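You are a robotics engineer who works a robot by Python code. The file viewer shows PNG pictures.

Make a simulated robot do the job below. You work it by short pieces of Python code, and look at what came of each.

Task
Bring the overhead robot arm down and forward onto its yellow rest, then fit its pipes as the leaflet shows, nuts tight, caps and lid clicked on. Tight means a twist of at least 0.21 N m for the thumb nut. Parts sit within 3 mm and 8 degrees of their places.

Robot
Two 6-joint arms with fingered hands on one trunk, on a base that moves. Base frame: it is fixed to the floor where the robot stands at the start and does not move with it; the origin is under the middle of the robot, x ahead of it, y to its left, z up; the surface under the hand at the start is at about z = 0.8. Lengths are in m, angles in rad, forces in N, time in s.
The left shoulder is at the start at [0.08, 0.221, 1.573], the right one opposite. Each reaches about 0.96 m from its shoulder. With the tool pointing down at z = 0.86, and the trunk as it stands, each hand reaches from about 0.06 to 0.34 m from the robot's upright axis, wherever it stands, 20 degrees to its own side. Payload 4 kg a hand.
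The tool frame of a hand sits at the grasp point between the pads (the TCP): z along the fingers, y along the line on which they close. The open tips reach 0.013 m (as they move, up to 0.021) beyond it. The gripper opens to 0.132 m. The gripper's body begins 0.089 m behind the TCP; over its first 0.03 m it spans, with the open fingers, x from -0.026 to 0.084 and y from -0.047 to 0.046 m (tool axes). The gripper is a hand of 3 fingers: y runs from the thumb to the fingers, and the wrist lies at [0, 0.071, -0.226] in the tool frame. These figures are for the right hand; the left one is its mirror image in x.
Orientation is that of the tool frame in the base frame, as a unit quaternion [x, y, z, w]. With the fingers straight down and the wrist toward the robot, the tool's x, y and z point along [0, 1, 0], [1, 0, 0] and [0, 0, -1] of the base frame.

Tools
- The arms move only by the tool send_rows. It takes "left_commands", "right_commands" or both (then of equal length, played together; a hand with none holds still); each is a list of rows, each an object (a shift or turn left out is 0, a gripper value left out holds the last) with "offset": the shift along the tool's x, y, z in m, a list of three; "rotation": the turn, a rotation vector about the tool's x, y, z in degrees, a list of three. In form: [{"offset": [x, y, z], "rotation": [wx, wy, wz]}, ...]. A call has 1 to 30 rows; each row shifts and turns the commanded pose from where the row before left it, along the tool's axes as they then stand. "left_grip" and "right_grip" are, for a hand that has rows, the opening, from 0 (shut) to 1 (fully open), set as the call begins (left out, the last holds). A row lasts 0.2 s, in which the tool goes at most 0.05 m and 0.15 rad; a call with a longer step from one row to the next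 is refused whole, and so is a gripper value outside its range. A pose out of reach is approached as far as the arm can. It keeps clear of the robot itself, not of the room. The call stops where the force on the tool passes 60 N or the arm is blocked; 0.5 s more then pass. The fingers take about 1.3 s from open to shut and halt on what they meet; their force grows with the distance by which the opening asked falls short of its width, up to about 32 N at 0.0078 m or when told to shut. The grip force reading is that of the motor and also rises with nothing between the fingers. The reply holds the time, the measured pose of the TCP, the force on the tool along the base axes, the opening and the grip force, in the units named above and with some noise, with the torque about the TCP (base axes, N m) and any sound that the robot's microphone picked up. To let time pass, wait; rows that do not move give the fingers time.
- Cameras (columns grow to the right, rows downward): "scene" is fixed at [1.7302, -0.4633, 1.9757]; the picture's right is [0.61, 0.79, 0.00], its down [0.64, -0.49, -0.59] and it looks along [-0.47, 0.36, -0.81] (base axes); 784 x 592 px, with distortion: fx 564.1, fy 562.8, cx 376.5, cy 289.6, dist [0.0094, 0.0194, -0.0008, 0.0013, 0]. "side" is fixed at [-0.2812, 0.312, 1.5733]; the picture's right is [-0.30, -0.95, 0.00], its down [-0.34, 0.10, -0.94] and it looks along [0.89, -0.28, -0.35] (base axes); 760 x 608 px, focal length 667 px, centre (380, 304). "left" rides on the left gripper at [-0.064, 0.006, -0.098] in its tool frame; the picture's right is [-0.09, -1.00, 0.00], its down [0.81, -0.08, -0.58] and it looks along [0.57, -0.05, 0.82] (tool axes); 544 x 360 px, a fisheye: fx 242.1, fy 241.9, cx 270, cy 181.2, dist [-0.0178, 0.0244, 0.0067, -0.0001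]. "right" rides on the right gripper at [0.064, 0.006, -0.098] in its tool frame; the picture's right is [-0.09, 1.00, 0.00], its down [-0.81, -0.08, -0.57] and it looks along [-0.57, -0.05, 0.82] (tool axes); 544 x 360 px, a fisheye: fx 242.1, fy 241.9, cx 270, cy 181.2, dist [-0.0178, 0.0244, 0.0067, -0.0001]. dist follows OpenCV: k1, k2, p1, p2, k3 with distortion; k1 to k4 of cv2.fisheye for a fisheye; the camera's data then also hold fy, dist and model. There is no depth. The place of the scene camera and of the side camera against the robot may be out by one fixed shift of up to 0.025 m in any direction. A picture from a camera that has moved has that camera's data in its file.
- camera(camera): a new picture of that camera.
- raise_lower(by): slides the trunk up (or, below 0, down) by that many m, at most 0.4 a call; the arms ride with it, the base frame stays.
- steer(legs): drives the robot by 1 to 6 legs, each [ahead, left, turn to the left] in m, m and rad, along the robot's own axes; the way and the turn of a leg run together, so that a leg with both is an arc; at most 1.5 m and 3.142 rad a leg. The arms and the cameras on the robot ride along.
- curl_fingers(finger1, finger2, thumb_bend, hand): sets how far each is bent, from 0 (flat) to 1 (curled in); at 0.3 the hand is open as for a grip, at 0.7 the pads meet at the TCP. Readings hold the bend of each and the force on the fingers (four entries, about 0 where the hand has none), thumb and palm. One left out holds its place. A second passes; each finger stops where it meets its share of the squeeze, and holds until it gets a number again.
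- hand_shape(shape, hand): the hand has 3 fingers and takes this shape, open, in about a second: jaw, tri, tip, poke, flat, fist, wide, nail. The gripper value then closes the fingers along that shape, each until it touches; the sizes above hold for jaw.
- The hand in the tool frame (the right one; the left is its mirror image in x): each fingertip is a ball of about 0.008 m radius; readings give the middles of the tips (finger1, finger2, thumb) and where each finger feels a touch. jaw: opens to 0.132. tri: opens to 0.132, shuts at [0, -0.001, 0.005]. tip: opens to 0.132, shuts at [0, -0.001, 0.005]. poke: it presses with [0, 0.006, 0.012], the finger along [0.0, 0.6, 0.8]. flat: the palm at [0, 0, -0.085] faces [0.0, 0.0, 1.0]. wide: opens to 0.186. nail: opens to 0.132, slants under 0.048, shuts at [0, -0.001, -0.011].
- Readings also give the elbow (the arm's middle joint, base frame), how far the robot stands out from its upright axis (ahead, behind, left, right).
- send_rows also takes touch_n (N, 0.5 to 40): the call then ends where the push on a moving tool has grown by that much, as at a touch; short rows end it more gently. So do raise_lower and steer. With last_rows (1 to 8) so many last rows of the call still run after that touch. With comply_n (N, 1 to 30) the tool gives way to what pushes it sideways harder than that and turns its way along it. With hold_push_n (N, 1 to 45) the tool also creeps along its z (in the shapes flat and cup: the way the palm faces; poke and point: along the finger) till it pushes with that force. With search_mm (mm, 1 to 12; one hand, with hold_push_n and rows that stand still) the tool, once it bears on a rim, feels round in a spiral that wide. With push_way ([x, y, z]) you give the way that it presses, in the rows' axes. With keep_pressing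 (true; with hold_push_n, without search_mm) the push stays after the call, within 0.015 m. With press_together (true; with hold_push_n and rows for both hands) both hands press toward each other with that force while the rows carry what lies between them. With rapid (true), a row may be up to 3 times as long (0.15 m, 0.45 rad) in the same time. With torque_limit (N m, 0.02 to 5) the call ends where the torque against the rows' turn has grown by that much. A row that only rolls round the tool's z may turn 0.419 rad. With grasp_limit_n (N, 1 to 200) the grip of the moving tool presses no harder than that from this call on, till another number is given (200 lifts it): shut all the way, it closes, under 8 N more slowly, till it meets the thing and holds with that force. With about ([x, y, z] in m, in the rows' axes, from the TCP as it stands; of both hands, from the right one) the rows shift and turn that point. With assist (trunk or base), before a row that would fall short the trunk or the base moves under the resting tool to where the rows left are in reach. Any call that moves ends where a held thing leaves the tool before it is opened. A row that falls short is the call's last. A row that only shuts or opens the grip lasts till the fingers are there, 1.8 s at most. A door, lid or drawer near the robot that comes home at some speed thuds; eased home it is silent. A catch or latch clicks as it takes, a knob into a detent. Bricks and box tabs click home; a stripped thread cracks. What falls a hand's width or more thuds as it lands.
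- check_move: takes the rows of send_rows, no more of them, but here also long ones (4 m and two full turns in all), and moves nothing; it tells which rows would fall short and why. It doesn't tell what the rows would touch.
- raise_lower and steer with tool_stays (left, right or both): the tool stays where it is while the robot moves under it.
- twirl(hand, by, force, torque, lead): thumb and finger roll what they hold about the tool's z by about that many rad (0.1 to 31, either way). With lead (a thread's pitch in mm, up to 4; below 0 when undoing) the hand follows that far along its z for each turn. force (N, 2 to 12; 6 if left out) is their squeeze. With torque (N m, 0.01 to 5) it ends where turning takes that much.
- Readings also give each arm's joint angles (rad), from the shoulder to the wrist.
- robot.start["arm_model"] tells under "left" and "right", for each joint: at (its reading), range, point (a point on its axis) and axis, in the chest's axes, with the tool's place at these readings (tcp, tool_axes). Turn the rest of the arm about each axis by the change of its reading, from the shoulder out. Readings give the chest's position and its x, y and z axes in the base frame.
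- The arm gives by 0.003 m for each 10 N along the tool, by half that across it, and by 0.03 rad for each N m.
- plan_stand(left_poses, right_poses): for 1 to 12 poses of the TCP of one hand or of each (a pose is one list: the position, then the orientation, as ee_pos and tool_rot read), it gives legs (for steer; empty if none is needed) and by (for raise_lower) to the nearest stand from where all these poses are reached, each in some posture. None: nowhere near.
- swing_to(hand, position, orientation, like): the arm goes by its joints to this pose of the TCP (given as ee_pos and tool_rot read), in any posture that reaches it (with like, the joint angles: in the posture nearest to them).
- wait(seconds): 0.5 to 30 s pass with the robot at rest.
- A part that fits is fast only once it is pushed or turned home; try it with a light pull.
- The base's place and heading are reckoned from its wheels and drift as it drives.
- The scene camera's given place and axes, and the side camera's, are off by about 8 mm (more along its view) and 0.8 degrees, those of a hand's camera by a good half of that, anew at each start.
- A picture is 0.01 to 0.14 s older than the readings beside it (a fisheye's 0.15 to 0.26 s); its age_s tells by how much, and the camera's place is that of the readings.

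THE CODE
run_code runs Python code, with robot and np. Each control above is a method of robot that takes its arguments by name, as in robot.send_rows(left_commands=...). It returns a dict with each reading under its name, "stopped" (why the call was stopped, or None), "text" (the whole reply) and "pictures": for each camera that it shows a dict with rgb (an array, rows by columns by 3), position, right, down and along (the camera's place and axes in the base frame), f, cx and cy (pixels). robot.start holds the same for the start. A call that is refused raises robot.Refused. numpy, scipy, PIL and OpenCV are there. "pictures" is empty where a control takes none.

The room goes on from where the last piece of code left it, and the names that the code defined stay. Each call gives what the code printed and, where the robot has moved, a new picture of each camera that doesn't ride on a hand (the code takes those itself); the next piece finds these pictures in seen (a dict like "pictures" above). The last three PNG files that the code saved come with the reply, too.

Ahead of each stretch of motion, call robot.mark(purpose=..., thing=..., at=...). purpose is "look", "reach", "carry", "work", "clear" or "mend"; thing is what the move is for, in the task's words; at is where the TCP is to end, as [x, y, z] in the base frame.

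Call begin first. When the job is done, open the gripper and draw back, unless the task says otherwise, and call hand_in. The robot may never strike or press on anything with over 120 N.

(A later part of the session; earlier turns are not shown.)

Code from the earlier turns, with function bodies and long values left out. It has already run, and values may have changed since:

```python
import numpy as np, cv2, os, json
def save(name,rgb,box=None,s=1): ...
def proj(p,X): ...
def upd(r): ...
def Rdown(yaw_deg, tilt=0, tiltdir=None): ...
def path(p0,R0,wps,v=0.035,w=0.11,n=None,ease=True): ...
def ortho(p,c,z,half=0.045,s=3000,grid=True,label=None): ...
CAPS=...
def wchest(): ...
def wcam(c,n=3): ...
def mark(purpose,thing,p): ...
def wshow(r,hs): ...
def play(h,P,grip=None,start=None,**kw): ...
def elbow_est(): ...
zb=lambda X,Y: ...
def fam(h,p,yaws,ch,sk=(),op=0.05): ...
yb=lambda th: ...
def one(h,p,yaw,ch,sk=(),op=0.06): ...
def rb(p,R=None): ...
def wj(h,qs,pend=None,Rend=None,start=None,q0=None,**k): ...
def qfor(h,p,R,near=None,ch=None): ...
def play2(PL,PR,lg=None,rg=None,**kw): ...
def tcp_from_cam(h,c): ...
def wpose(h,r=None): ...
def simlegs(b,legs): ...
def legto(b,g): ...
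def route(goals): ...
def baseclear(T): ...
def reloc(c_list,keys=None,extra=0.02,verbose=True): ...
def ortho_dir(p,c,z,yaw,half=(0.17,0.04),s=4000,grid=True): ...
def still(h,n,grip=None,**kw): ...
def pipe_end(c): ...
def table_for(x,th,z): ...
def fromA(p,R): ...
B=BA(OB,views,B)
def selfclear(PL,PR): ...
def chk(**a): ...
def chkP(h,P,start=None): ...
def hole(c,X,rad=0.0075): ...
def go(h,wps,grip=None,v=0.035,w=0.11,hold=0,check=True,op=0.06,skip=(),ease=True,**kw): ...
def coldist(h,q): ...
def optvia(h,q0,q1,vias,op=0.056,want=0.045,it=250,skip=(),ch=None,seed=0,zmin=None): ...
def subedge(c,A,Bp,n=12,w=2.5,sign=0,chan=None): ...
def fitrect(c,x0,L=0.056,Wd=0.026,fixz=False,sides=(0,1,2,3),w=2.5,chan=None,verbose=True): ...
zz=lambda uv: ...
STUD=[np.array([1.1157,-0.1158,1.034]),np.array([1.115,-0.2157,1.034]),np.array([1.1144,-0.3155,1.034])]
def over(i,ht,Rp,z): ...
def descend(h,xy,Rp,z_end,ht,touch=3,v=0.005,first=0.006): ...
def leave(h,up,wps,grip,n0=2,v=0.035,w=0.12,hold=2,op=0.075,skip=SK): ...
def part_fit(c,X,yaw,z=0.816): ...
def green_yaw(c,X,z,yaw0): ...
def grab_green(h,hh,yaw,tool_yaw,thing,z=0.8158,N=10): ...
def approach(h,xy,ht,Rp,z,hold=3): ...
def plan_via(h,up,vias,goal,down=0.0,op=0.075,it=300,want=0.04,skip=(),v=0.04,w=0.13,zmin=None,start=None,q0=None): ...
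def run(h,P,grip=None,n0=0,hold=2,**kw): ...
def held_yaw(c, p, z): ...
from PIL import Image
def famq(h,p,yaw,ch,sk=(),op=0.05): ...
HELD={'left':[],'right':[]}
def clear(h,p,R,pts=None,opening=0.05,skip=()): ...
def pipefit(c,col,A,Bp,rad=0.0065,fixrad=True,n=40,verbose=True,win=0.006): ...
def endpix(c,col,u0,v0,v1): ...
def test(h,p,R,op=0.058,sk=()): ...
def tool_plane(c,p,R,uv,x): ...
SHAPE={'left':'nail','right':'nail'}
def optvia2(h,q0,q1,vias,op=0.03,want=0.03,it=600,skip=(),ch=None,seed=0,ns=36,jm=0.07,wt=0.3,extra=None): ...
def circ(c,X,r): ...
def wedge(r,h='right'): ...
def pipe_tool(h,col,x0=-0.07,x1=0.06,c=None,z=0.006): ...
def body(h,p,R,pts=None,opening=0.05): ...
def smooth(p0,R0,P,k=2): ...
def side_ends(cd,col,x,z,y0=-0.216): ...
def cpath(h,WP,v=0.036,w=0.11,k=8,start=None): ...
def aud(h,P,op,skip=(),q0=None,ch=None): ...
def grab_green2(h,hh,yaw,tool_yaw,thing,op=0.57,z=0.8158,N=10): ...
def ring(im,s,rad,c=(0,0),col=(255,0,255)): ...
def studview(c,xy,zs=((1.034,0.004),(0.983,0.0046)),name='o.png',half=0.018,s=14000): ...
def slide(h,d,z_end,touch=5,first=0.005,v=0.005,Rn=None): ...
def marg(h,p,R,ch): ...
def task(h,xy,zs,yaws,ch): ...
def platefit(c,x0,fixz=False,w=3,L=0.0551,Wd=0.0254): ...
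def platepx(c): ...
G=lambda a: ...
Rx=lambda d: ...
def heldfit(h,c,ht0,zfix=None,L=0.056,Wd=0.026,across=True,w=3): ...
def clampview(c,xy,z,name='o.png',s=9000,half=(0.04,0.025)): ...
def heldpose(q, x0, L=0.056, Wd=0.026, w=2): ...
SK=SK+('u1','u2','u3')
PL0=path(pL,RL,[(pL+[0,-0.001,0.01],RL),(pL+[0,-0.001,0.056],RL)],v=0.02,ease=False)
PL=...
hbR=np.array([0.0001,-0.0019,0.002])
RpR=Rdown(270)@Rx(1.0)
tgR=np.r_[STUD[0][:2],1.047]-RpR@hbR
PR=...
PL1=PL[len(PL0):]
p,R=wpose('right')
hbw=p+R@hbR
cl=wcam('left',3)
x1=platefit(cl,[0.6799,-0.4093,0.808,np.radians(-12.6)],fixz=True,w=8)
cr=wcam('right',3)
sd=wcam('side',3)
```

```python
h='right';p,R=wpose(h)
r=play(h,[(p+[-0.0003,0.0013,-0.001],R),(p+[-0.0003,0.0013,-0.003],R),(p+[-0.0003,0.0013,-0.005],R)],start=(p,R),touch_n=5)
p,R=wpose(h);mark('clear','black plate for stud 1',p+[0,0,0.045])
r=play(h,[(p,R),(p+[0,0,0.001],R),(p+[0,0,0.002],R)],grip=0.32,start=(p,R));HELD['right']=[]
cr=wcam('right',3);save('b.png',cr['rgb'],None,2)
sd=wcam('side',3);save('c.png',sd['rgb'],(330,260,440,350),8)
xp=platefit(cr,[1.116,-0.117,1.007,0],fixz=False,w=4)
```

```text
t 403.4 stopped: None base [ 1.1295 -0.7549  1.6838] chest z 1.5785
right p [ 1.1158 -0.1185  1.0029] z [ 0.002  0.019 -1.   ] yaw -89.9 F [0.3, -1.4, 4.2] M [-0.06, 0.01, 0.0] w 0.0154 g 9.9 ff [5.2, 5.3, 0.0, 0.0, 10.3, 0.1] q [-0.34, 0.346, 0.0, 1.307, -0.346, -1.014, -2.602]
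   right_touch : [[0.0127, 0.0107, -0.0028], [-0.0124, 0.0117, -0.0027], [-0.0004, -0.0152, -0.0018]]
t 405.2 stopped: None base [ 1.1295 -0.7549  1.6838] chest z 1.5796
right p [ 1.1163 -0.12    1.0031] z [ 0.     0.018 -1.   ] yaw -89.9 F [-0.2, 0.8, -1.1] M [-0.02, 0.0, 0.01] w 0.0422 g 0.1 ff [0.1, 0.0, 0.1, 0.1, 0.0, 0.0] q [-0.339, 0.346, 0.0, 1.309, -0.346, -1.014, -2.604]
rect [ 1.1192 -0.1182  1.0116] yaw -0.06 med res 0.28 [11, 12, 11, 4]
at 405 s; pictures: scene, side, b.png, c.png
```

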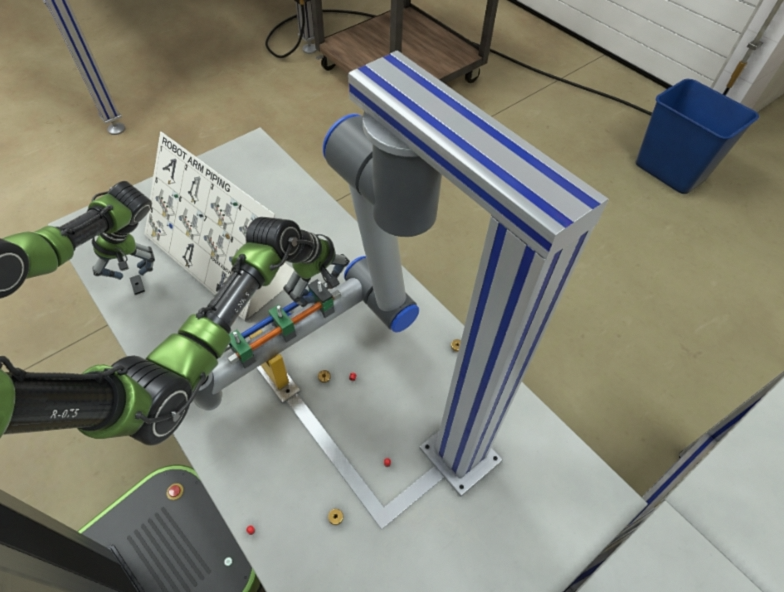

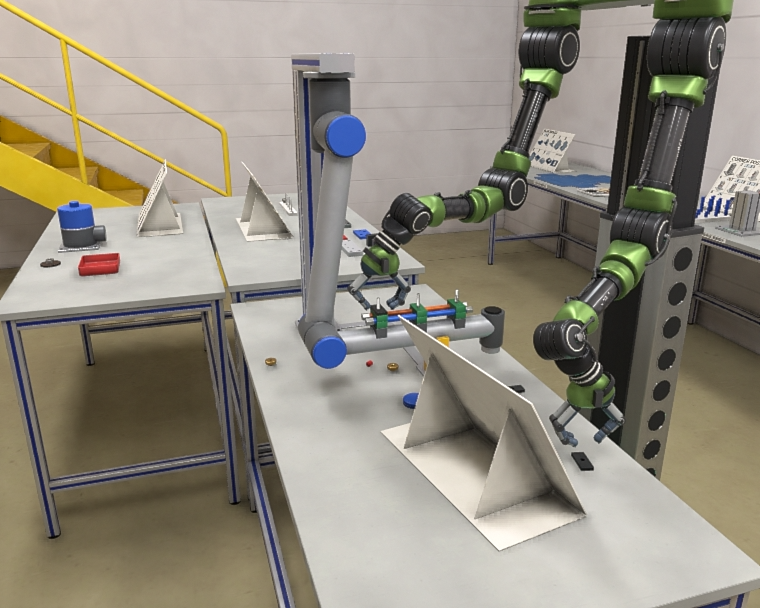

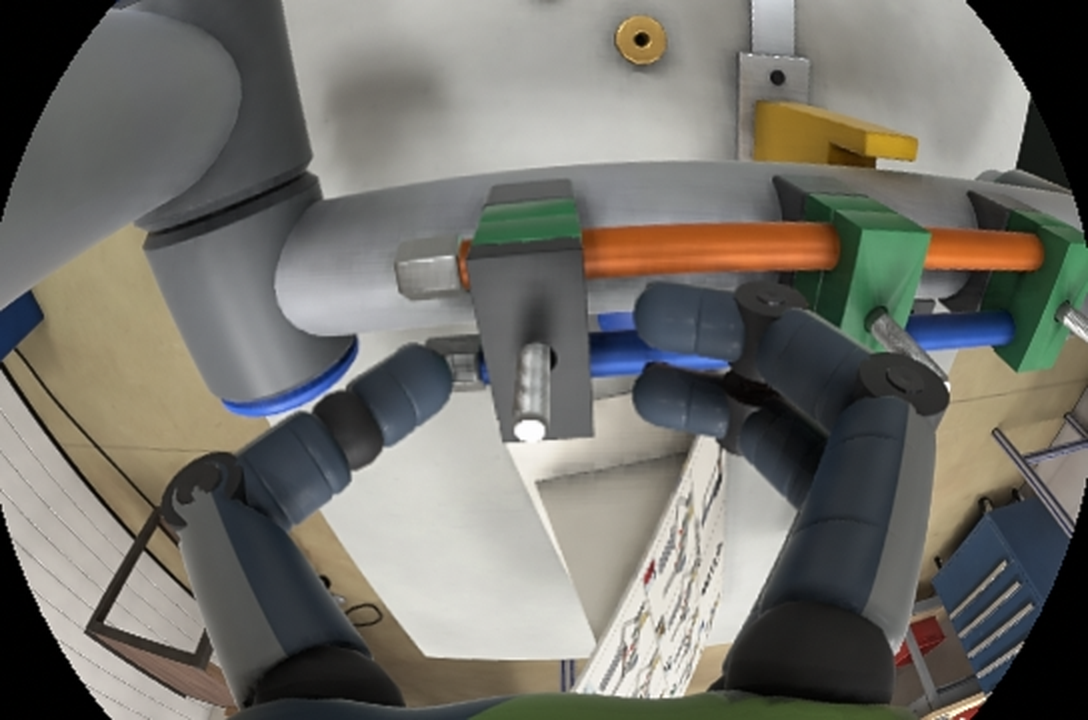

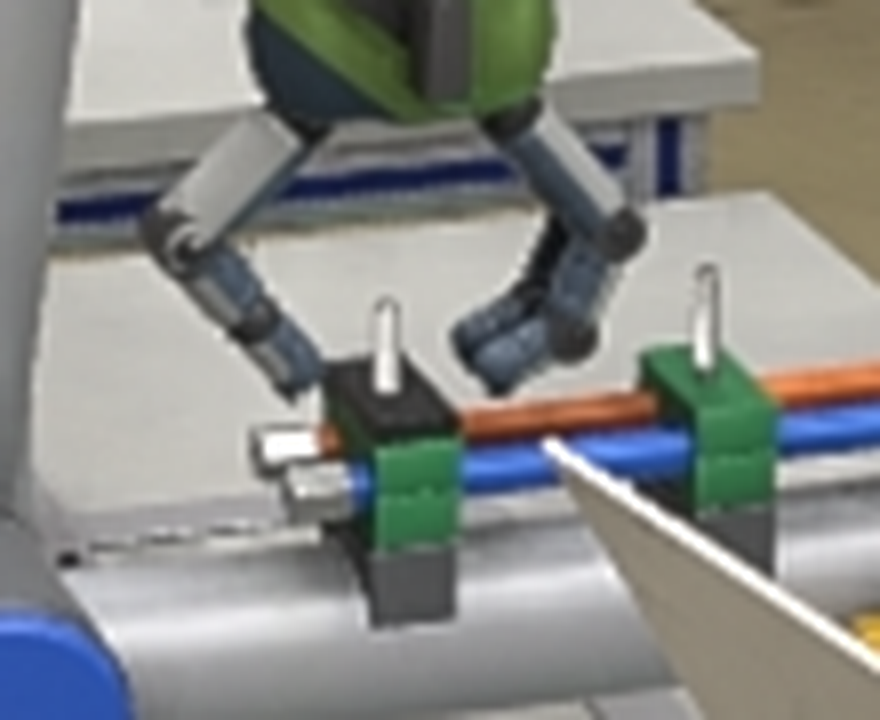

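```python
cr=wcam('right',8)
save('a.png',cr['rgb'],(245,160,290,230),12)
u=proj(cr,np.array([1.195,-0.181,0.81]));print(u)
save('b.png',cr['rgb'],(int(u[0])-22,max(0,int(u[1])-20),int(u[0])+22,int(u[1])+22),16)
sd=wcam('side',10)
ims=[]
for k in('nut1','nut3','cap1'):
    u=proj(sd,np.r_[B['X'][k][:2],0.806]);print(k,B['X'][k],u)
    x0,y0=int(u[0])-12,int(u[1])-10
    ims.append(cv2.resize(np.ascontiguousarray(sd['rgb'][y0:y0+20,x0:x0+24]).astype(np.uint8),None,fx=16,fy=16,interpolation=cv2.INTER_CUBIC))
Image.fromarray(np.hstack(ims)).save('c.png')
```

```text
[319.7843  20.1737]
nut1 [ 1.1944 -0.1809  0.8089] [392.2831 367.2689]
nut3 [1.3237 0.1161 0.8082] [270.2687 361.6981]
cap1 [ 1.2354 -0.1297  0.808 ] [368.8694 363.3215]
at 405 s; pictures: a.png, b.png, c.png
```

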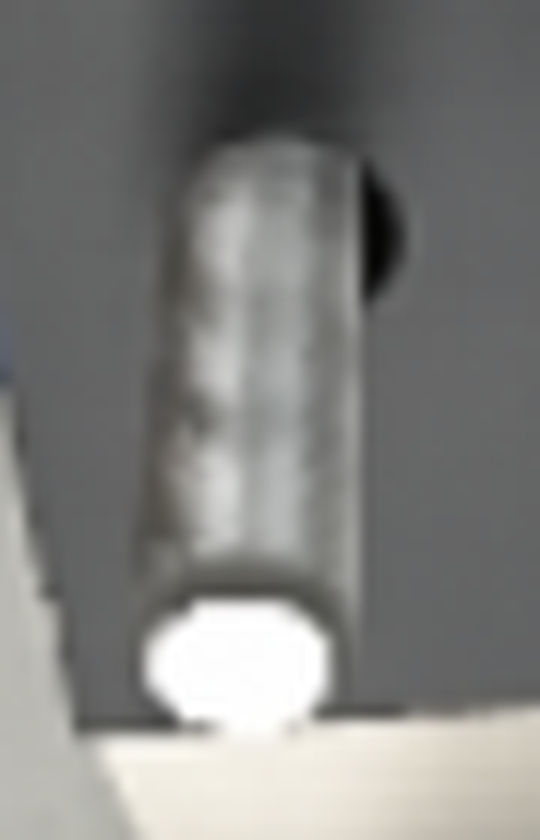

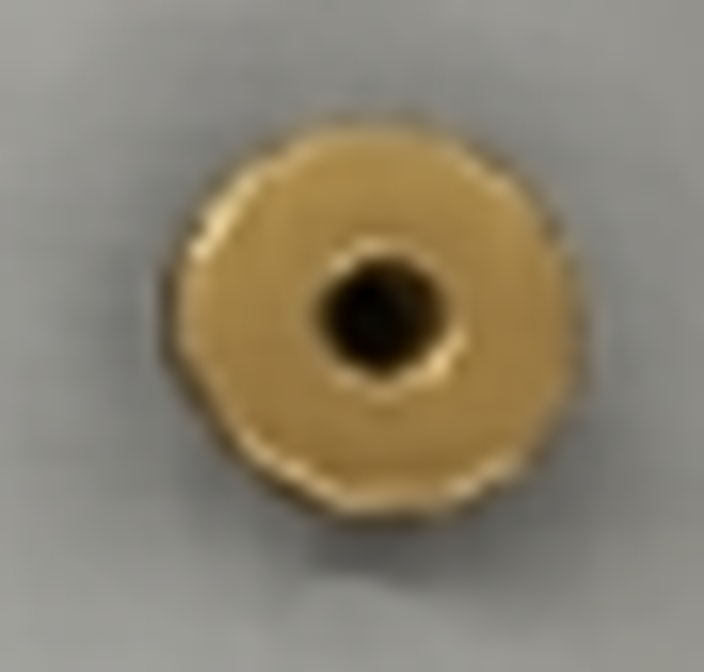

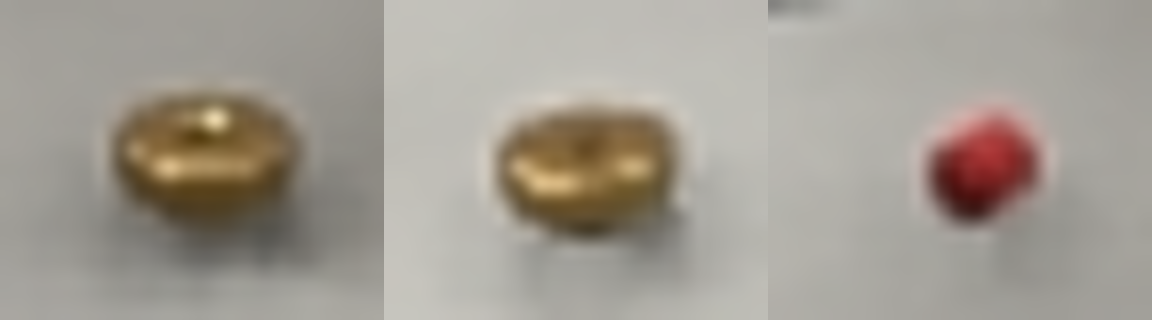

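```python
for i,k in enumerate(('p1','p2','p3')):
    y=-0.116-0.1*i;CAPS[k]=(np.array([1.098,y,0.995]),np.array([1.132,y,0.995]),0.014)
SK=SK+('p1','p2','p3')
ch=wchest();SH0=dict(SHAPE);SHAPE['right']='tip';SHAPE['left']='tip'
for k,hh in (('nut1','right'),('nut2','right'),('cap1','right'),('cap2','right'),('cap3','right'),('lid','left')):
    print(k)
    for yaw in range(0,360,30):
        t=test(hh,np.r_[B['X'][k][:2],0.814],Rdown(yaw),0.045 if k!='lid' else 0.075)
        t=[a for a in t if a[0]>0.03 and a[1][0]>0.0]
        if t: print('  ',yaw,t)
SHAPE.update(SH0)
```

```text
nut1
   270 [(0.56, (0.001, 'hand-c2'), 0.287, [-0.23, 0.28, 0.0, 0.82, -0.48, -0.48, -2.44])]
   300 [(0.44, (0.004, 'hand-fore'), 0.29, [-0.14, 0.27, 0.0, 0.83, 0.41, -0.45, 2.56])]
   330 [(0.66, (0.004, 'hand-fore'), 0.32, [-0.07, 0.36, 0.0, 0.7, 0.82, -0.74, 1.74])]
nut2
   0 [(0.43, (0.075, 'hand-table'), 0.238, [0.67, 0.08, 0.0, 1.08, 0.58, -1.58, 0.9])]
   30 [(0.26, (0.075, 'hand-table'), 0.268, [0.6, 0.17, 0.0, 0.97, 0.36, -1.75, 0.51])]
   60 [(0.19, (0.075, 'hand-table'), 0.283, [0.51, 0.21, 0.0, 0.92, 0.08, -1.82, 0.11])]
   90 [(0.2, (0.075, 'hand-table'), 0.279, [0.42, 0.2, 0.0, 0.94, -0.2, -1.8, -0.29])]
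   120 [(0.32, (0.075, 'hand-table'), 0.256, [0.34, 0.13, 0.0, 1.02, -0.46, -1.69, -0.68])]
   150 [(0.53, (0.075, 'hand-table'), 0.221, [0.29, 0.04, 0.0, 1.13, -0.65, -1.48, -1.06])]
   180 [(0.83, (0.075, 'hand-table'), 0.183, [0.28, -0.06, 0.0, 1.25, -0.76, -1.18, -1.44])]
   210 [(1.0, (0.075, 'hand-table'), 0.151, [0.33, -0.15, 0.0, 1.33, -0.71, -0.81, -1.91])]
   240 [(0.22, (0.075, 'hand-table'), 0.134, [0.45, -0.19, 0.0, 1.38, -0.25, -0.51, -2.78])]
   270 [(0.68, (0.075, 'hand-table'), 0.139, [0.58, -0.18, 0.0, 1.36, 0.53, -0.61, 2.32])]
   300 [(1.04, (0.075, 'hand-table'), 0.164, [0.67, -0.11, 0.0, 1.3, 0.76, -0.97, 1.68])]
   330 [(0.69, (0.075, 'hand-table'), 0.2, [0.7, -0.02, 0.0, 1.2, 0.73, -1.32, 1.27])]
cap1
   270 [(0.45, (0.043, 'hand-c1'), 0.351, [-0.11, 0.46, 0.0, 0.52, -0.44, -0.33, -2.55])]
   300 [(0.45, (0.045, 'hand-fore'), 0.362, [-0.03, 0.48, 0.0, 0.49, 0.69, -0.39, 2.19])]
cap2
   180 [(0.5, (0.054, 'hand-post'), 0.362, [0.18, 0.45, 0.0, 0.53, -0.8, -1.1, -1.22])]
   210 [(0.77, (0.041, 'fing-post'), 0.307, [0.21, 0.29, 0.0, 0.8, -0.8, -0.82, -1.71])]
   240 [(0.56, (0.03, 'fing-post'), 0.28, [0.28, 0.21, 0.0, 0.92, -0.48, -0.51, -2.44])]
   270 [(0.38, (0.043, 'fing-post'), 0.279, [0.37, 0.2, 0.0, 0.93, 0.36, -0.48, 2.62])]
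   300 [(0.8, (0.032, 'cam-post'), 0.304, [0.44, 0.27, 0.0, 0.83, 0.78, -0.76, 1.8])]
   330 [(0.56, (0.015, 'cam-post'), 0.355, [0.48, 0.42, 0.0, 0.6, 0.82, -1.06, 1.3])]
cap3
   0 [(0.43, (0.075, 'hand-table'), 0.077, [0.69, -0.35, 0.0, 1.5, 0.57, -1.58, 0.87])]
   30 [(0.24, (0.075, 'hand-table'), 0.098, [0.57, -0.29, 0.0, 1.46, 0.37, -1.76, 0.54])]
   60 [(0.15, (0.075, 'hand-table'), 0.111, [0.43, -0.26, 0.0, 1.43, 0.14, -1.86, 0.2])]
   90 [(0.14, (0.075, 'hand-table'), 0.114, [0.28, -0.25, 0.0, 1.43, -0.11, -1.86, -0.16])]
   120 [(0.23, (0.075, 'hand-table'), 0.108, [0.14, -0.29, 0.0, 1.45, -0.35, -1.78, -0.51])]
   150 [(0.41, (0.075, 'hand-table'), 0.1, [0.01, -0.35, 0.0, 1.5, -0.55, -1.6, -0.84])]
   180 [(0.67, (0.075, 'hand-table'), 0.096, [-0.06, -0.43, 0.0, 1.55, -0.71, -1.34, -1.15])]
   210 [(0.64, (0.075, 'hand-table'), 0.091, [-0.04, -0.51, 0.0, 1.59, -0.81, -0.97, -1.5])]
   240 [(0.58, (0.075, 'hand-table'), 0.058, [0.16, -0.57, 0.0, 1.62, -0.66, -0.5, -2.17])]
   270 [(0.58, (0.075, 'hand-table'), 0.003, [0.5, -0.57, 0.0, 1.62, 0.59, -0.46, 2.3])]
   300 [(0.64, (0.075, 'hand-table'), 0.031, [0.72, -0.52, 0.0, 1.6, 0.82, -0.93, 1.55])]
   330 [(0.7, (0.075, 'hand-table'), 0.056, [0.76, -0.43, 0.0, 1.55, 0.72, -1.31, 1.18])]
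lid
at 405 s; pictures: none, as the robot has not moved
```

```python
SHAPE['right']='tip'
for i in range(3):
    print('stud',i+1)
    for yaw in range(90,360,30):
        t=test('right',np.r_[STUD[i][:2],1.024],Rdown(yaw),0.04,SK);t2=test('right',np.r_[STUD[i][:2],1.065],Rdown(yaw),0.04,SK)
        if t and t2: print('  ',yaw,t[0],t2[0][0])
SHAPE.update(SH0)
```

```text
stud 1
   180 (0.21, (0.049, 'hand-upper'), 0.401, [-0.38, 0.72, 0.0, 0.74, -0.62, -1.8, -1.11]) 0.1
   210 (0.44, (0.042, 'fing-upper'), 0.361, [-0.4, 0.57, 0.0, 1.01, -0.7, -1.57, -1.59]) 0.34
   240 (0.71, (0.036, 'fing-upper'), 0.329, [-0.38, 0.45, 0.0, 1.2, -0.6, -1.29, -2.07]) 0.62
   270 (0.36, (0.049, 'hand-upper'), 0.311, [-0.33, 0.38, 0.0, 1.32, -0.32, -1.07, -2.64]) 0.32
   300 (0.04, (0.021, 'cam-upper'), 0.311, [-0.26, 0.36, 0.0, 1.34, 0.12, -1.01, 2.96]) 0.03
   330 (0.68, (0.011, 'cam-upper'), 0.329, [-0.19, 0.41, 0.0, 1.27, 0.49, -1.17, 2.33]) 0.62
stud 2
   210 (0.26, (0.079, 'fing-restL'), 0.276, [-0.5, 0.3, 0.0, 1.43, -0.71, -1.75, -1.61]) 0.17
   240 (0.56, (0.08, 'fing-restL'), 0.247, [-0.48, 0.2, 0.0, 1.57, -0.62, -1.45, -2.05]) 0.47
   270 (0.43, (0.079, 'fing-restR'), 0.229, [-0.43, 0.13, 0.0, 1.66, -0.36, -1.19, -2.57]) 0.39
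   330 (0.56, (0.078, 'fing-restR'), 0.241, [-0.26, 0.14, 0.0, 1.64, 0.44, -1.24, 2.44]) 0.51
stud 3
   210 (0.12, (0.067, 'fing-wr'), 0.209, [-0.64, 0.09, 0.0, 1.7, -0.72, -1.89, -1.55]) 0.03
   240 (0.44, (0.061, 'fing-wr'), 0.187, [-0.63, -0.0, 0.0, 1.82, -0.66, -1.57, -1.95]) 0.34
   270 (0.56, (0.063, 'fing-wr'), 0.172, [-0.58, -0.08, 0.0, 1.9, -0.44, -1.27, -2.44]) 0.51
   330 (0.44, (0.066, 'fing-wr'), 0.17, [-0.37, -0.09, 0.0, 1.91, 0.37, -1.22, 2.56]) 0.4
at 405 s; pictures: none, as the robot has not moved
```

```python
pR,RR=wpose('right');pL,RL=wpose('left')
PR0=path(pR,RR,[(pR+[0,0.001,0.045],RR)],v=0.018,ease=False)
n2=B['X']['nut2'];print(n2)
PR=PR0+cpath('right',[((1.17,-0.16,1.075),265),((1.32,-0.26,1.03),240),((1.44,-0.33,0.92),215),((n2[0],n2[1],0.865),210)],start=PR0[-1],v=0.036,w=0.11,k=6)
aud('right',PR,0.042,skip=('s1','p1','u1'));print(chkP('right',PR))
Rg=Rdown(77.7);tgL=np.array([0.6801,-0.4079,0.8035])-Rg@np.array([0,-0.0015,0])
PL=path(pL,RL,[(tgL+[0,0,0.015],Rg),(tgL,Rg)],v=0.006)
print(len(PL),chkP('left',PL),tgL)
```

```text
[ 1.4605 -0.3408  0.8081]
right 19 clear [30, 45, 46, 39, 32, 40, 62, 92, 112, 133, 143, 144, 142, 145, 152, 162, 161, 137, 126] (0.03, 'fing-blue') ikerr 0.0 jm 0.33 col 0.119 dq 0.13 qend [ 0.34 -0.21  0.    1.55 -0.63 -0.93 -2.04]
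True
9 True [ 0.6804 -0.4064  0.8035]
at 405 s; pictures: scene, side
```

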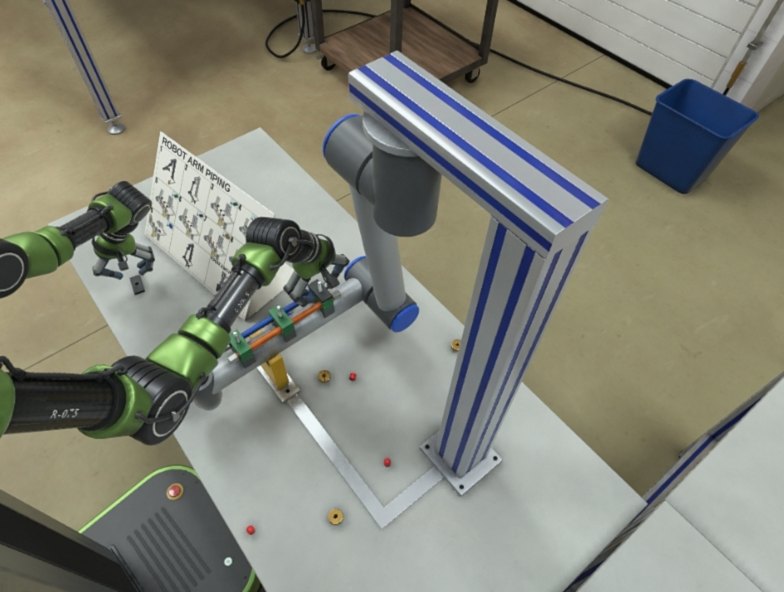

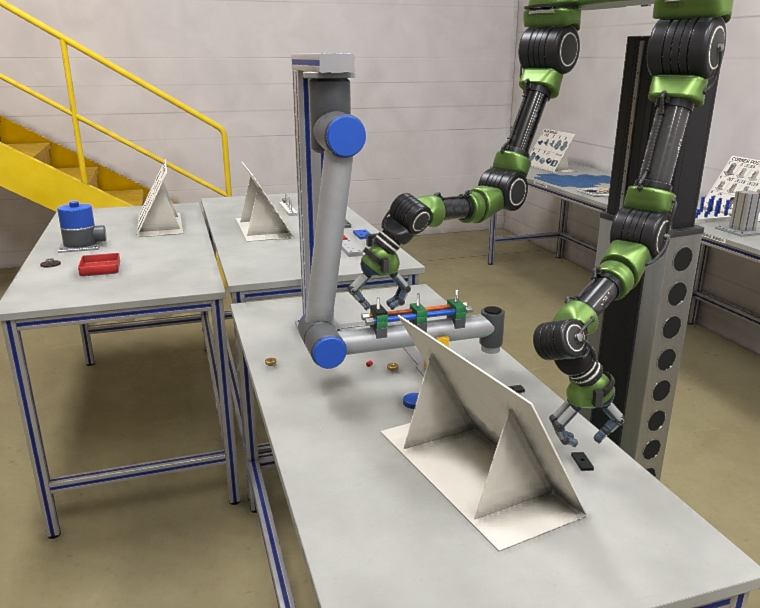

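```python
r=play('right',PR0)
mark('reach','black plate for stud 2',tgL)
r=play2(PL,PR[len(PR0):]+[PR[-1]]*2,lg=0.31)
cl=wcam('left',3);xl,ql=heldfit('left',cl,[0,-0.0015,-0.005],L=0.0551,Wd=0.0254,w=5)
Image.fromarray(ortho(ql,(0,0),xl[2],(0.04,0.03),9000)).save('a.png');print(r['left_fingertips'])
cr=wcam('right',4);save('b.png',cr['rgb'],None,2);cr_n2=cr
```

```text
t 406.3 stopped: None base [ 1.1295 -0.7549  1.6838] chest z 1.5796
right p [ 1.116  -0.1189  1.0485] z [ 0.001  0.018 -1.   ] yaw -89.9 F [-0.1, 0.0, -0.3] M [0.0, -0.02, 0.02] w 0.0422 g 0.1 ff [0.0, 0.0, 0.0, 0.1, 0.0, 0.1] q [-0.339, 0.351, 0.0, 1.433, -0.321, -1.136, -2.653]
t 410.8 stopped: None base [ 1.1295 -0.7549  1.6838] chest z 1.5789
left p [ 0.6807 -0.4063  0.8037] z [-0.002 -0.003 -1.   ] yaw 77.5 F [0.3, 0.1, 0.0] M [-0.02, 0.02, 0.01] w 0.0407 g 0.0 ff [0.0, 0.1, 0.0, 0.0, 0.0, 0.0] q [0.394, 0.26, 0.0, 0.817, -0.443, -1.632, -0.623]
right p [ 1.4599 -0.3403  0.8657] z [ 0.002 -0.002 -1.   ] yaw -149.9 F [0.2, 0.4, -0.3] M [0.01, 0.0, 0.0] w 0.0422 g 0.1 ff [0.0, 0.1, 0.0, 0.0, 0.0, 0.0] q [0.332, -0.216, 0.0, 1.564, -0.627, -0.934, -2.039]
   left_mean force : [0.0, -0.07, 0.0]
   right_mean force : [0.11, -0.06, -0.29]
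rect [-0.0029 -0.0011 -0.008 ] yaw -0.23 med res 0.17 [12, 12, 12, 12]
[[-0.0127, 0.0292, -0.0112], [0.0115, 0.0291, -0.0109], [0.0006, -0.0304, -0.0114]]
at 411 s; pictures: scene, side, a.png, b.png
```

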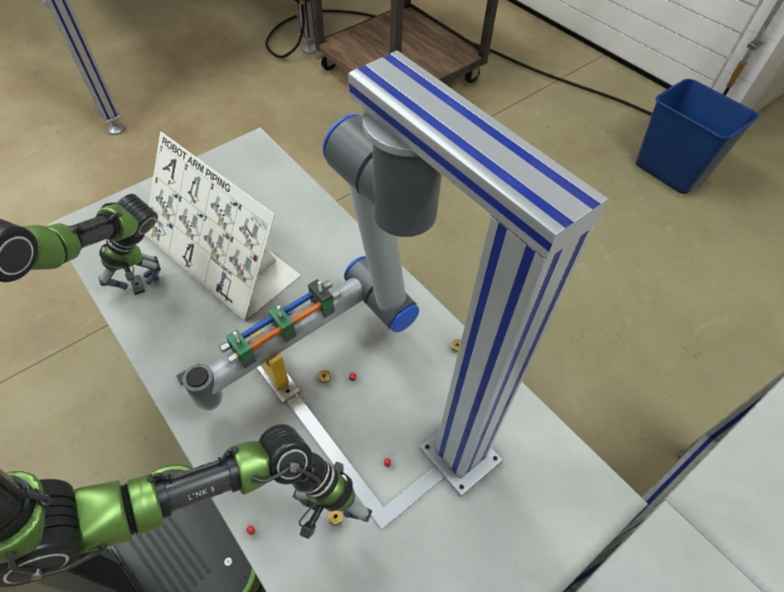

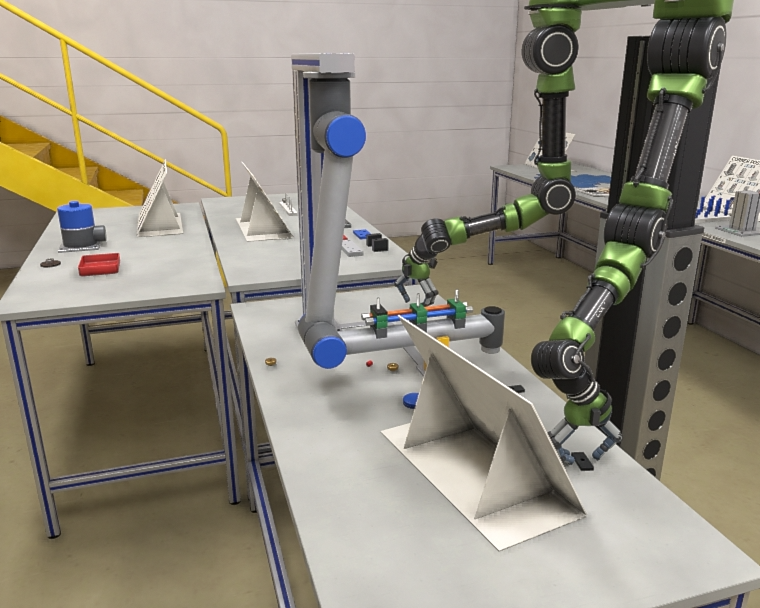

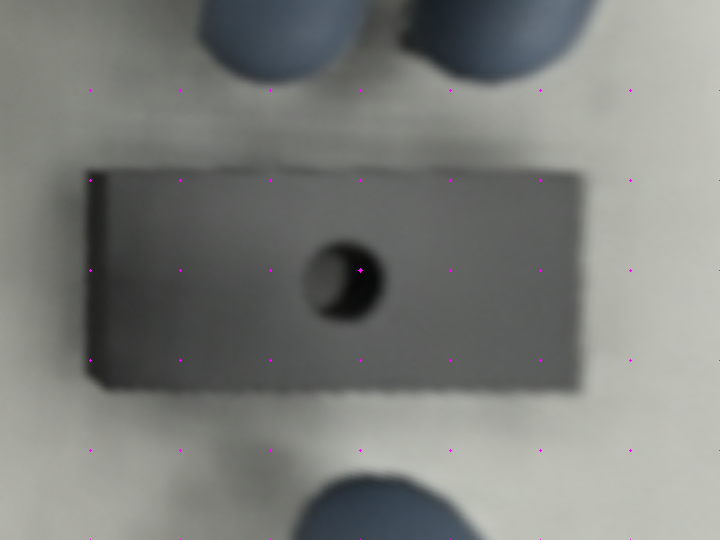

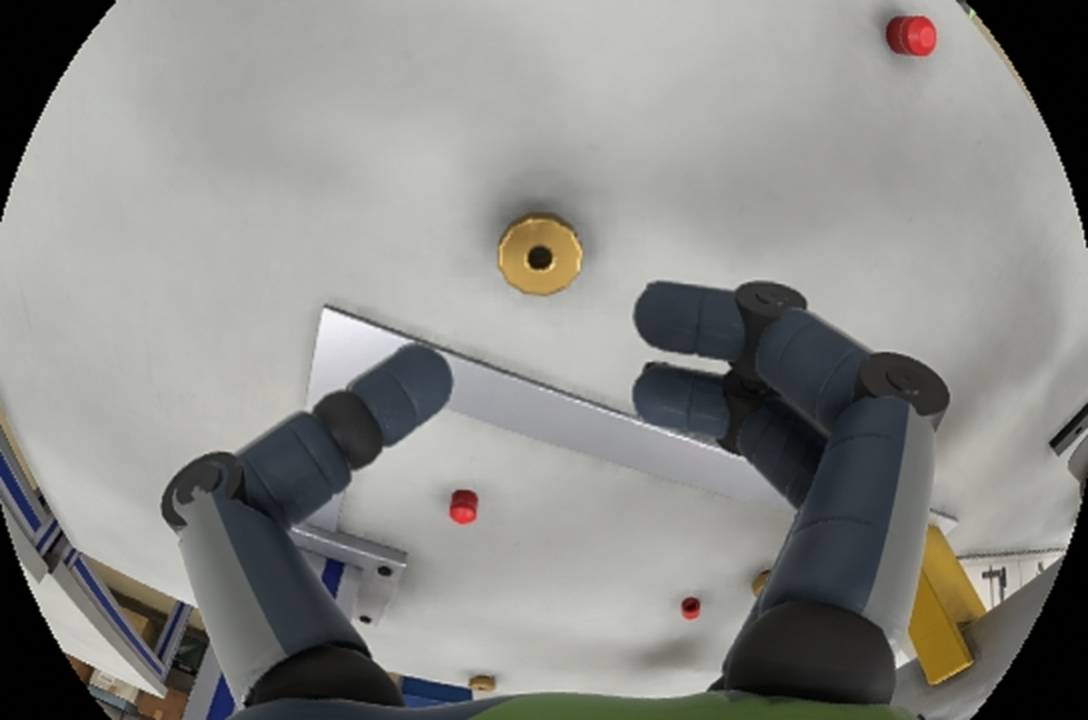

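```python
h='left'
xl,ql=heldfit('left',cl,[0.0012,-0.0015,-0.004],L=0.0551,Wd=0.0254,w=1.5)
dz=float(np.clip(xl[2]+0.0056,0,0.003));dx=float(np.clip(xl[0],-0.003,0.003));print(dx,dz)
r=upd(robot.send_rows(left_commands=[{'offset':[dx,0,dz]},{}]));wshow(r,[h])
cl=wcam('left',3);xl,ql=heldfit('left',cl,[xl[0]-dx,xl[1],xl[2]-dz],L=0.0551,Wd=0.0254,w=2)
if -0.008<xl[2]<-0.0045:
    r=still(h,1,grip=0,grasp_limit_n=10)
    p,R=wpose(h);mark('carry','black plate for stud 2',[1.116,-0.2175,1.001])
    P=[(p+[0,0,d],R) for d in (0.002,0.006,0.012,0.02,0.03)]
    r=play(h,P+[P[-1]],start=(p,R))
    cl=wcam('left',3);xl,ql=heldfit('left',cl,[xl[0],-0.002,-0.0056],L=0.0551,Wd=0.0254,w=2)
    Image.fromarray(ortho(ql,(0,0),xl[2],(0.04,0.03),9000)).save('a.png')
```

```text
rect [ 0.0006 -0.0019 -0.0043] yaw -0.04 med res 0.14 [12, 12, 7, 9]
0.0005884417181456275 0.0013374843198319837
t 411.3 stopped: None base [ 1.1295 -0.7549  1.6838] chest z 1.5789
left p [ 0.6792 -0.4072  0.8031] z [-0.    -0.003 -1.   ] yaw 77.6 F [-0.4, 0.9, -0.6] M [-0.02, -0.01, -0.01] w 0.0407 g 0.0 ff [0.0, 0.1, 0.0, 0.0, 0.1, 0.0] q [0.398, 0.269, 0.0, 0.798, -0.443, -1.62, -0.621]
rect [-0.0001 -0.0017 -0.0059] yaw -0.1 med res 0.21 [12, 12, 10, 11]
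t 413.1 stopped: None base [ 1.1295 -0.7549  1.6838] chest z 1.5789
left p [ 0.6796 -0.4073  0.8017] z [-0.001 -0.004 -1.   ] yaw 77.5 F [0.7, 0.5, 2.6] M [-0.01, 0.03, 0.0] w 0.0161 g 10.2 ff [4.1, 4.3, 0.0, 0.0, 9.1, 0.1] q [0.396, 0.269, 0.0, 0.799, -0.443, -1.621, -0.621]
   left_mean force : [-0.06, 0.13, 1.14]
   left_touch : [[-0.0134, 0.0129, -0.0036], [0.0128, 0.013, -0.0032], [-0.0002, -0.0126, -0.0027]]
   right_mean force : [0.2, -0.1, 0.08]
  tips [[-0.0119, 0.0178, -0.0109], [0.0112, 0.0178, -0.0103], [0.0006, -0.0148, -0.0114]]
t 415.3 stopped: None base [ 1.1295 -0.7549  1.6838] chest z 1.5789
left p [ 0.6788 -0.4078  0.8324] z [-0.001 -0.001 -1.   ] yaw 77.6 F [0.2, 0.7, 0.5] M [0.03, -0.01, -0.01] w 0.0151 g 9.5 ff [4.3, 4.3, 0.1, 0.0, 9.1, 0.0] q [0.398, 0.201, 0.0, 0.995, -0.45, -1.737, -0.677]
   left_touch : [[-0.0128, 0.0127, -0.0029], [0.0131, 0.0124, -0.0028], [-0.0001, -0.0126, -0.0019]]
rect [-0.001  -0.0018 -0.0056] yaw -1.11 med res 0.08 [12, 1, 8]
at 415 s; pictures: scene, side, a.png
```

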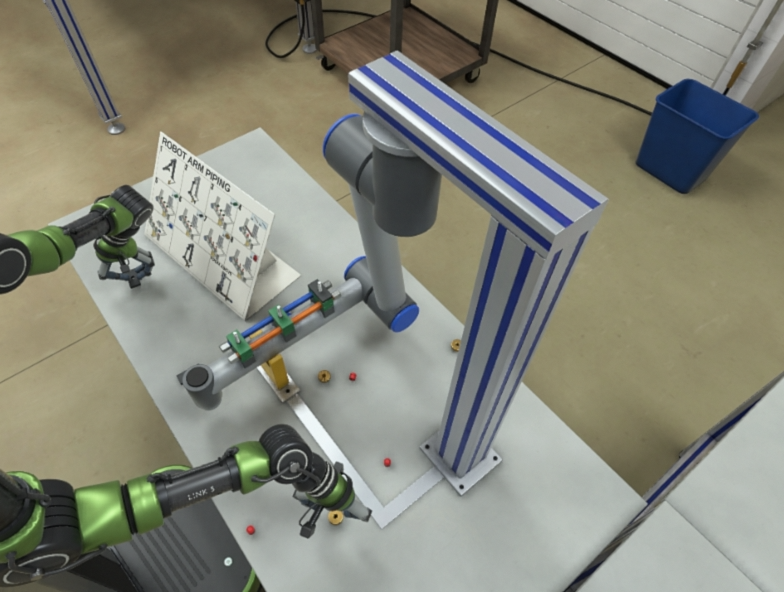

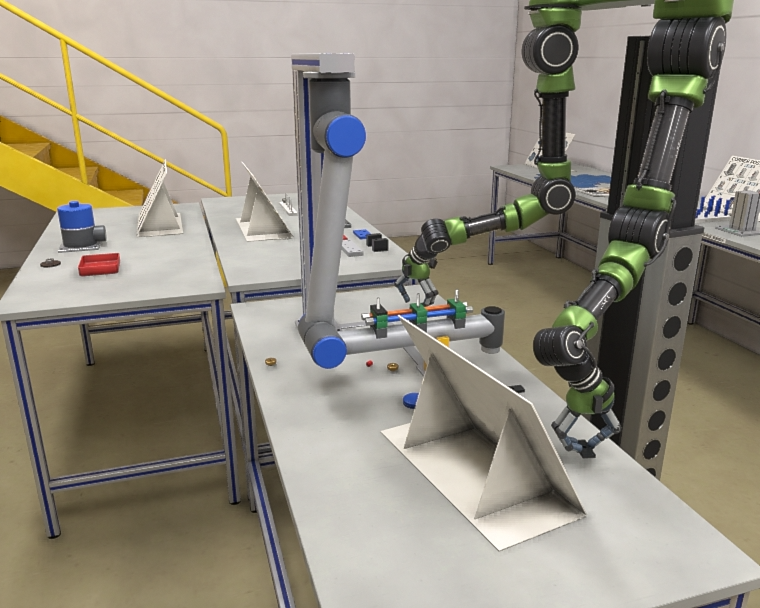

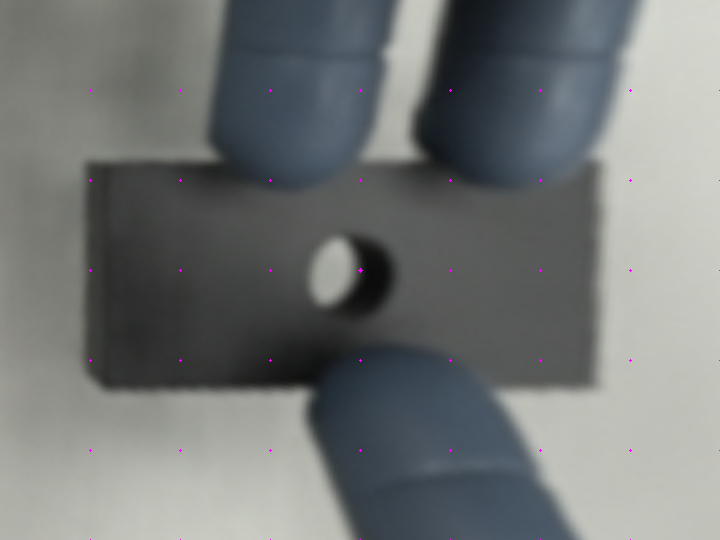

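```python
xl,ql=heldfit('left',cl,[-0.001,-0.0006,-0.0056],L=0.0551,Wd=0.0254,w=1.5);heldpose(ql,xl,L=0.0551,Wd=0.0254,w=1.5)
HELD['left']=[((-0.016,0,-0.008),0.014),((0,0,-0.008),0.014),((0.016,0,-0.008),0.014)]
hbL=np.array([-0.001,-0.0006,0.0024]);RpL=Rdown(-90)
tg=np.r_[STUD[1][:2],1.047]-RpL@hbL
P=cpath(h,[((0.77,-0.40,0.895),55),((0.92,-0.35,0.99),-8),((1.05,-0.26,1.075),-70),(tg+[-0.008,-0.004,0.024],RpL),(tg,RpL)],v=0.036,w=0.115,k=6)
aud(h,P,0.026);ok=chkP(h,P);print(ok,tg)
```

```text
rect [-0.0011 -0.0006 -0.0056] yaw 0.01 med res 0.14 [7, 12, 5, 7]
pose [-0.0011 -0.0006 -0.0058] [-1.14 -0.14  0.06] 0.11 [7, 12, 5, 7]
left 28 clear [34, 54, 71, 86, 99, 110, 121, 130, 139, 145, 142, 128, 116, 105, 97, 92, 91, 90, 86, 83, 82, 77, 70, 55, 41, 33, 20, 8] (0.008, 'held-s2') ikerr 0.0 jm 0.1 col 0.176 dq 0.15 qend [-0.6   0.25  0.    1.57 -0.33 -1.21 -2.64]
True [ 1.117  -0.2168  1.0494]
at 415 s; pictures: scene, side
```

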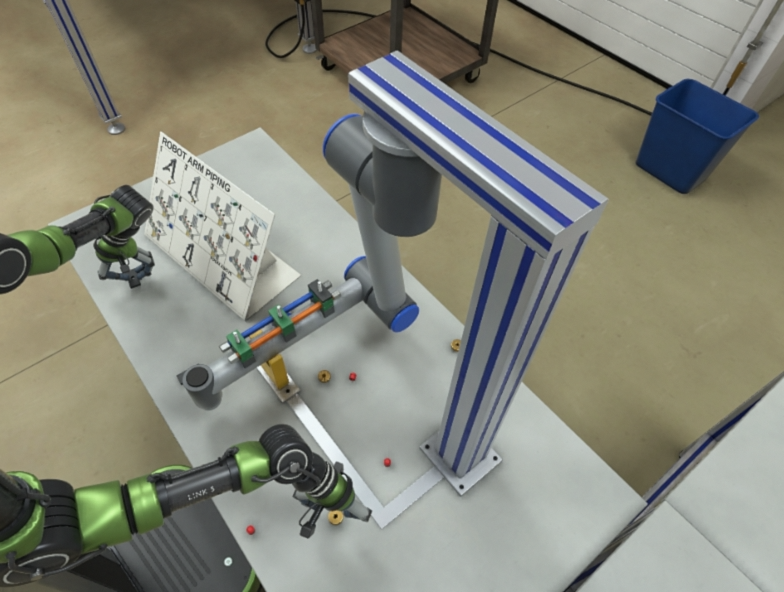

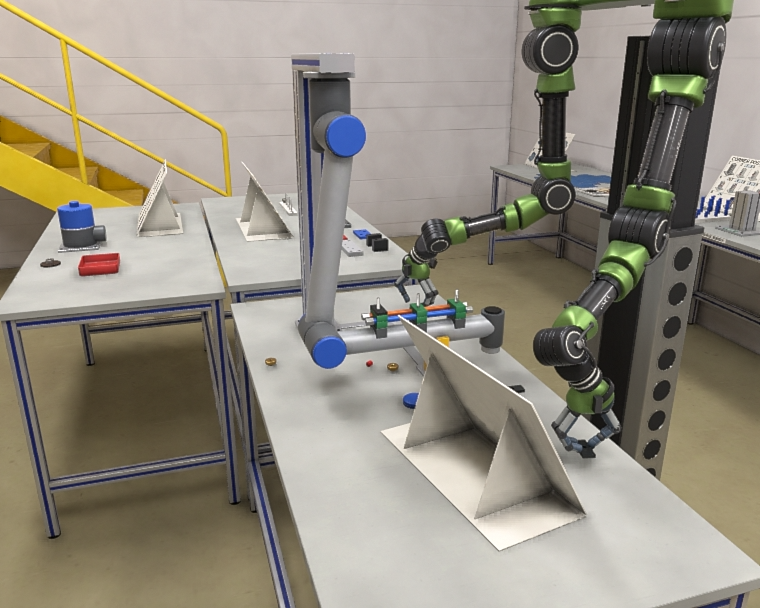

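```python
r=play(h,P+[P[-1]]*2)
cl=wcam('left',4);p,R=wpose(h)
xl,ql=heldfit('left',cl,[-0.001,-0.0006,-0.0056],L=0.0551,Wd=0.0254,w=1.5)
hbL=np.r_[xl[:2],0.0024];hbw=p+R@hbL;print('hole bottom',hbw)
clampview(cl,hbw[:2],0.999,'a.png');clampview(cl,hbw[:2],0.983,'b.png')
sd=wcam('side',3);save('c.png',sd['rgb'],(365,255,475,345),8)
```

```text
t 422.1 stopped: None base [ 1.1295 -0.7549  1.6838] chest z 1.5806
left p [ 1.1181 -0.2151  1.0497] z [ 0.006  0.002 -1.   ] yaw -89.7 F [-1.3, 0.1, -0.9] M [0.01, 0.01, 0.01] w 0.015 g 10.0 ff [4.0, 4.1, 0.0, 0.1, 8.5, 0.0] q [-0.595, 0.244, 0.0, 1.588, -0.325, -1.208, -2.634]
   left_mean force : [0.13, -0.08, -0.26]
   left_touch : [[-0.0128, 0.0133, -0.0023], [0.0136, 0.0127, -0.0032], [-0.0007, -0.0126, -0.002]]
   right_mean force : [0.03, -0.3, 0.32]
rect [-0.0007 -0.0008 -0.005 ] yaw -0.25 med res 0.19 [7, 12, 4, 10]
hole bottom [ 1.1174 -0.2143  1.0473]
at 422 s; pictures: scene, side, a.png, b.png, c.png
```

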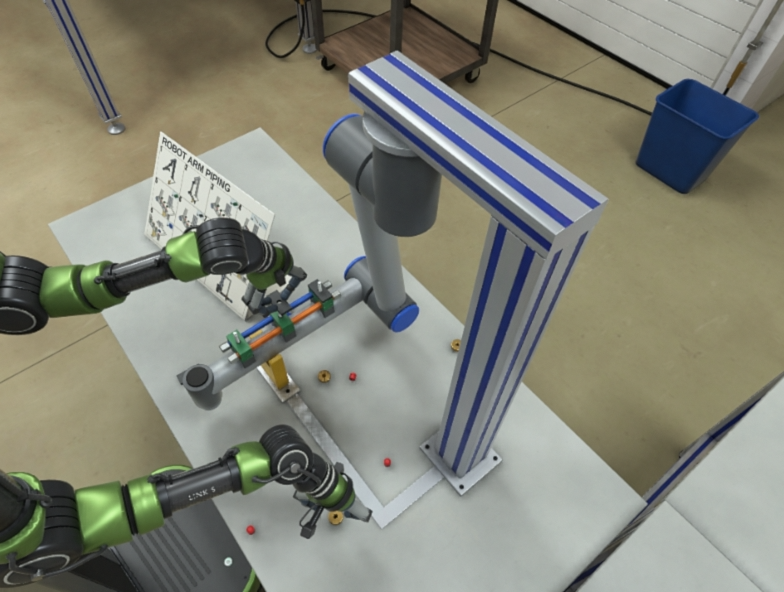

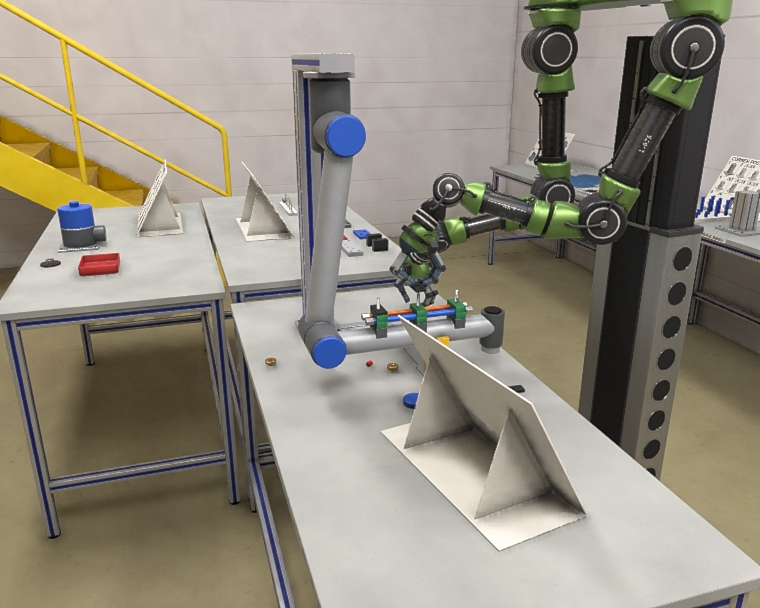

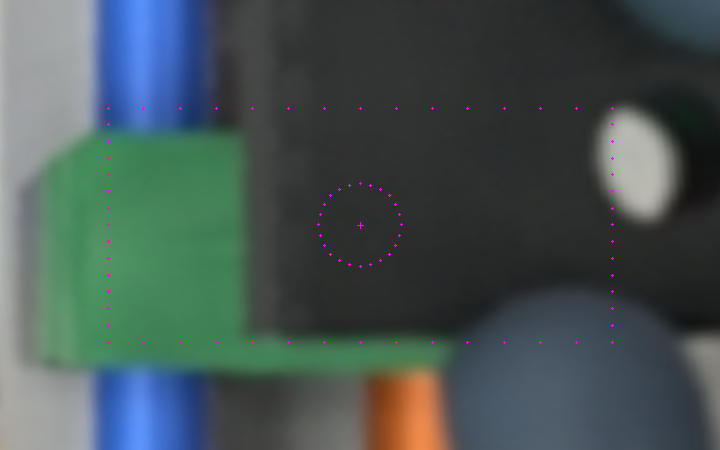

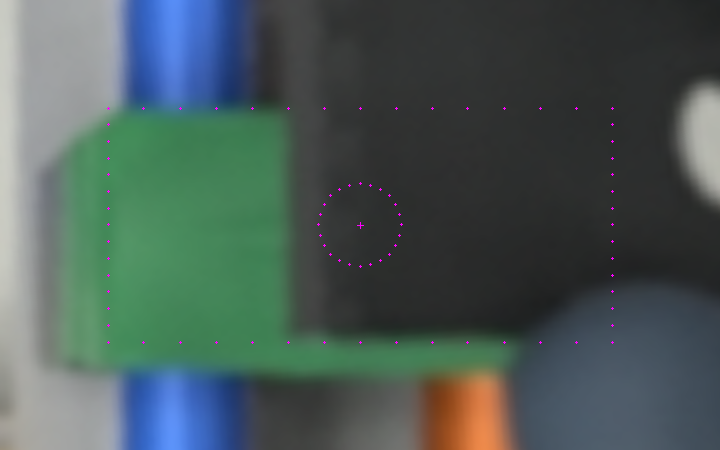

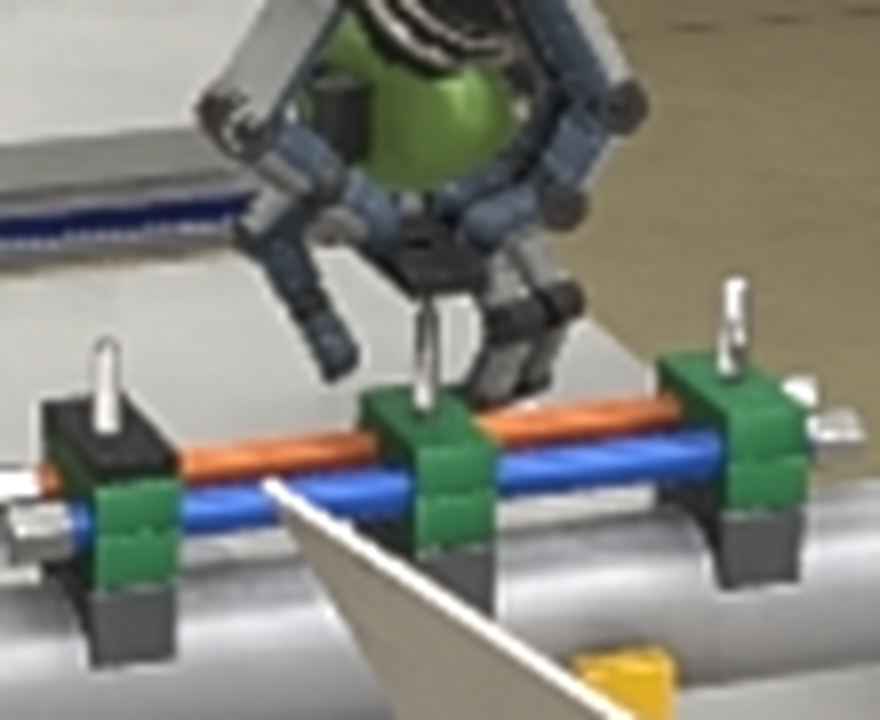

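```python
r=slide('left',np.array([-0.0018,-0.0028]),0.999,touch=4)
cl=wcam('left',3);save('b.png',cl['rgb'],None,2)
sd=wcam('side',3);save('c.png',sd['rgb'],(365,255,475,345),8)
```

```text
t 425.2 stopped: stopped in row 12 (left hand): the force on the tool changed by as much as was asked; the commanded pose now lies on the row's line, as far along as the tool got base [ 1.1295 -0.7549  1.6838] chest z 1.5805
left p [ 1.115  -0.2181  1.0043] z [ 0.005  0.001 -1.   ] yaw -89.6 F [0.8, -2.3, 0.0] M [0.02, 0.01, -0.04] w 0.0147 g 9.9 ff [5.0, 4.9, 0.0, 0.0, 8.8, 0.1] q [-0.592, 0.227, 0.0, 1.478, -0.342, -1.086, -2.59]
   left_touch : [[-0.0124, 0.0129, -0.0024], [0.0124, 0.0132, -0.0036], [0.0001, -0.0134, -0.0029]]
   stopped in row 12 (left hand) : the force on the tool changed by as much as was asked; the commanded pose now lies on the row's line, as far along as the tool got
at 425 s; pictures: scene, side, b.png, c.png
```

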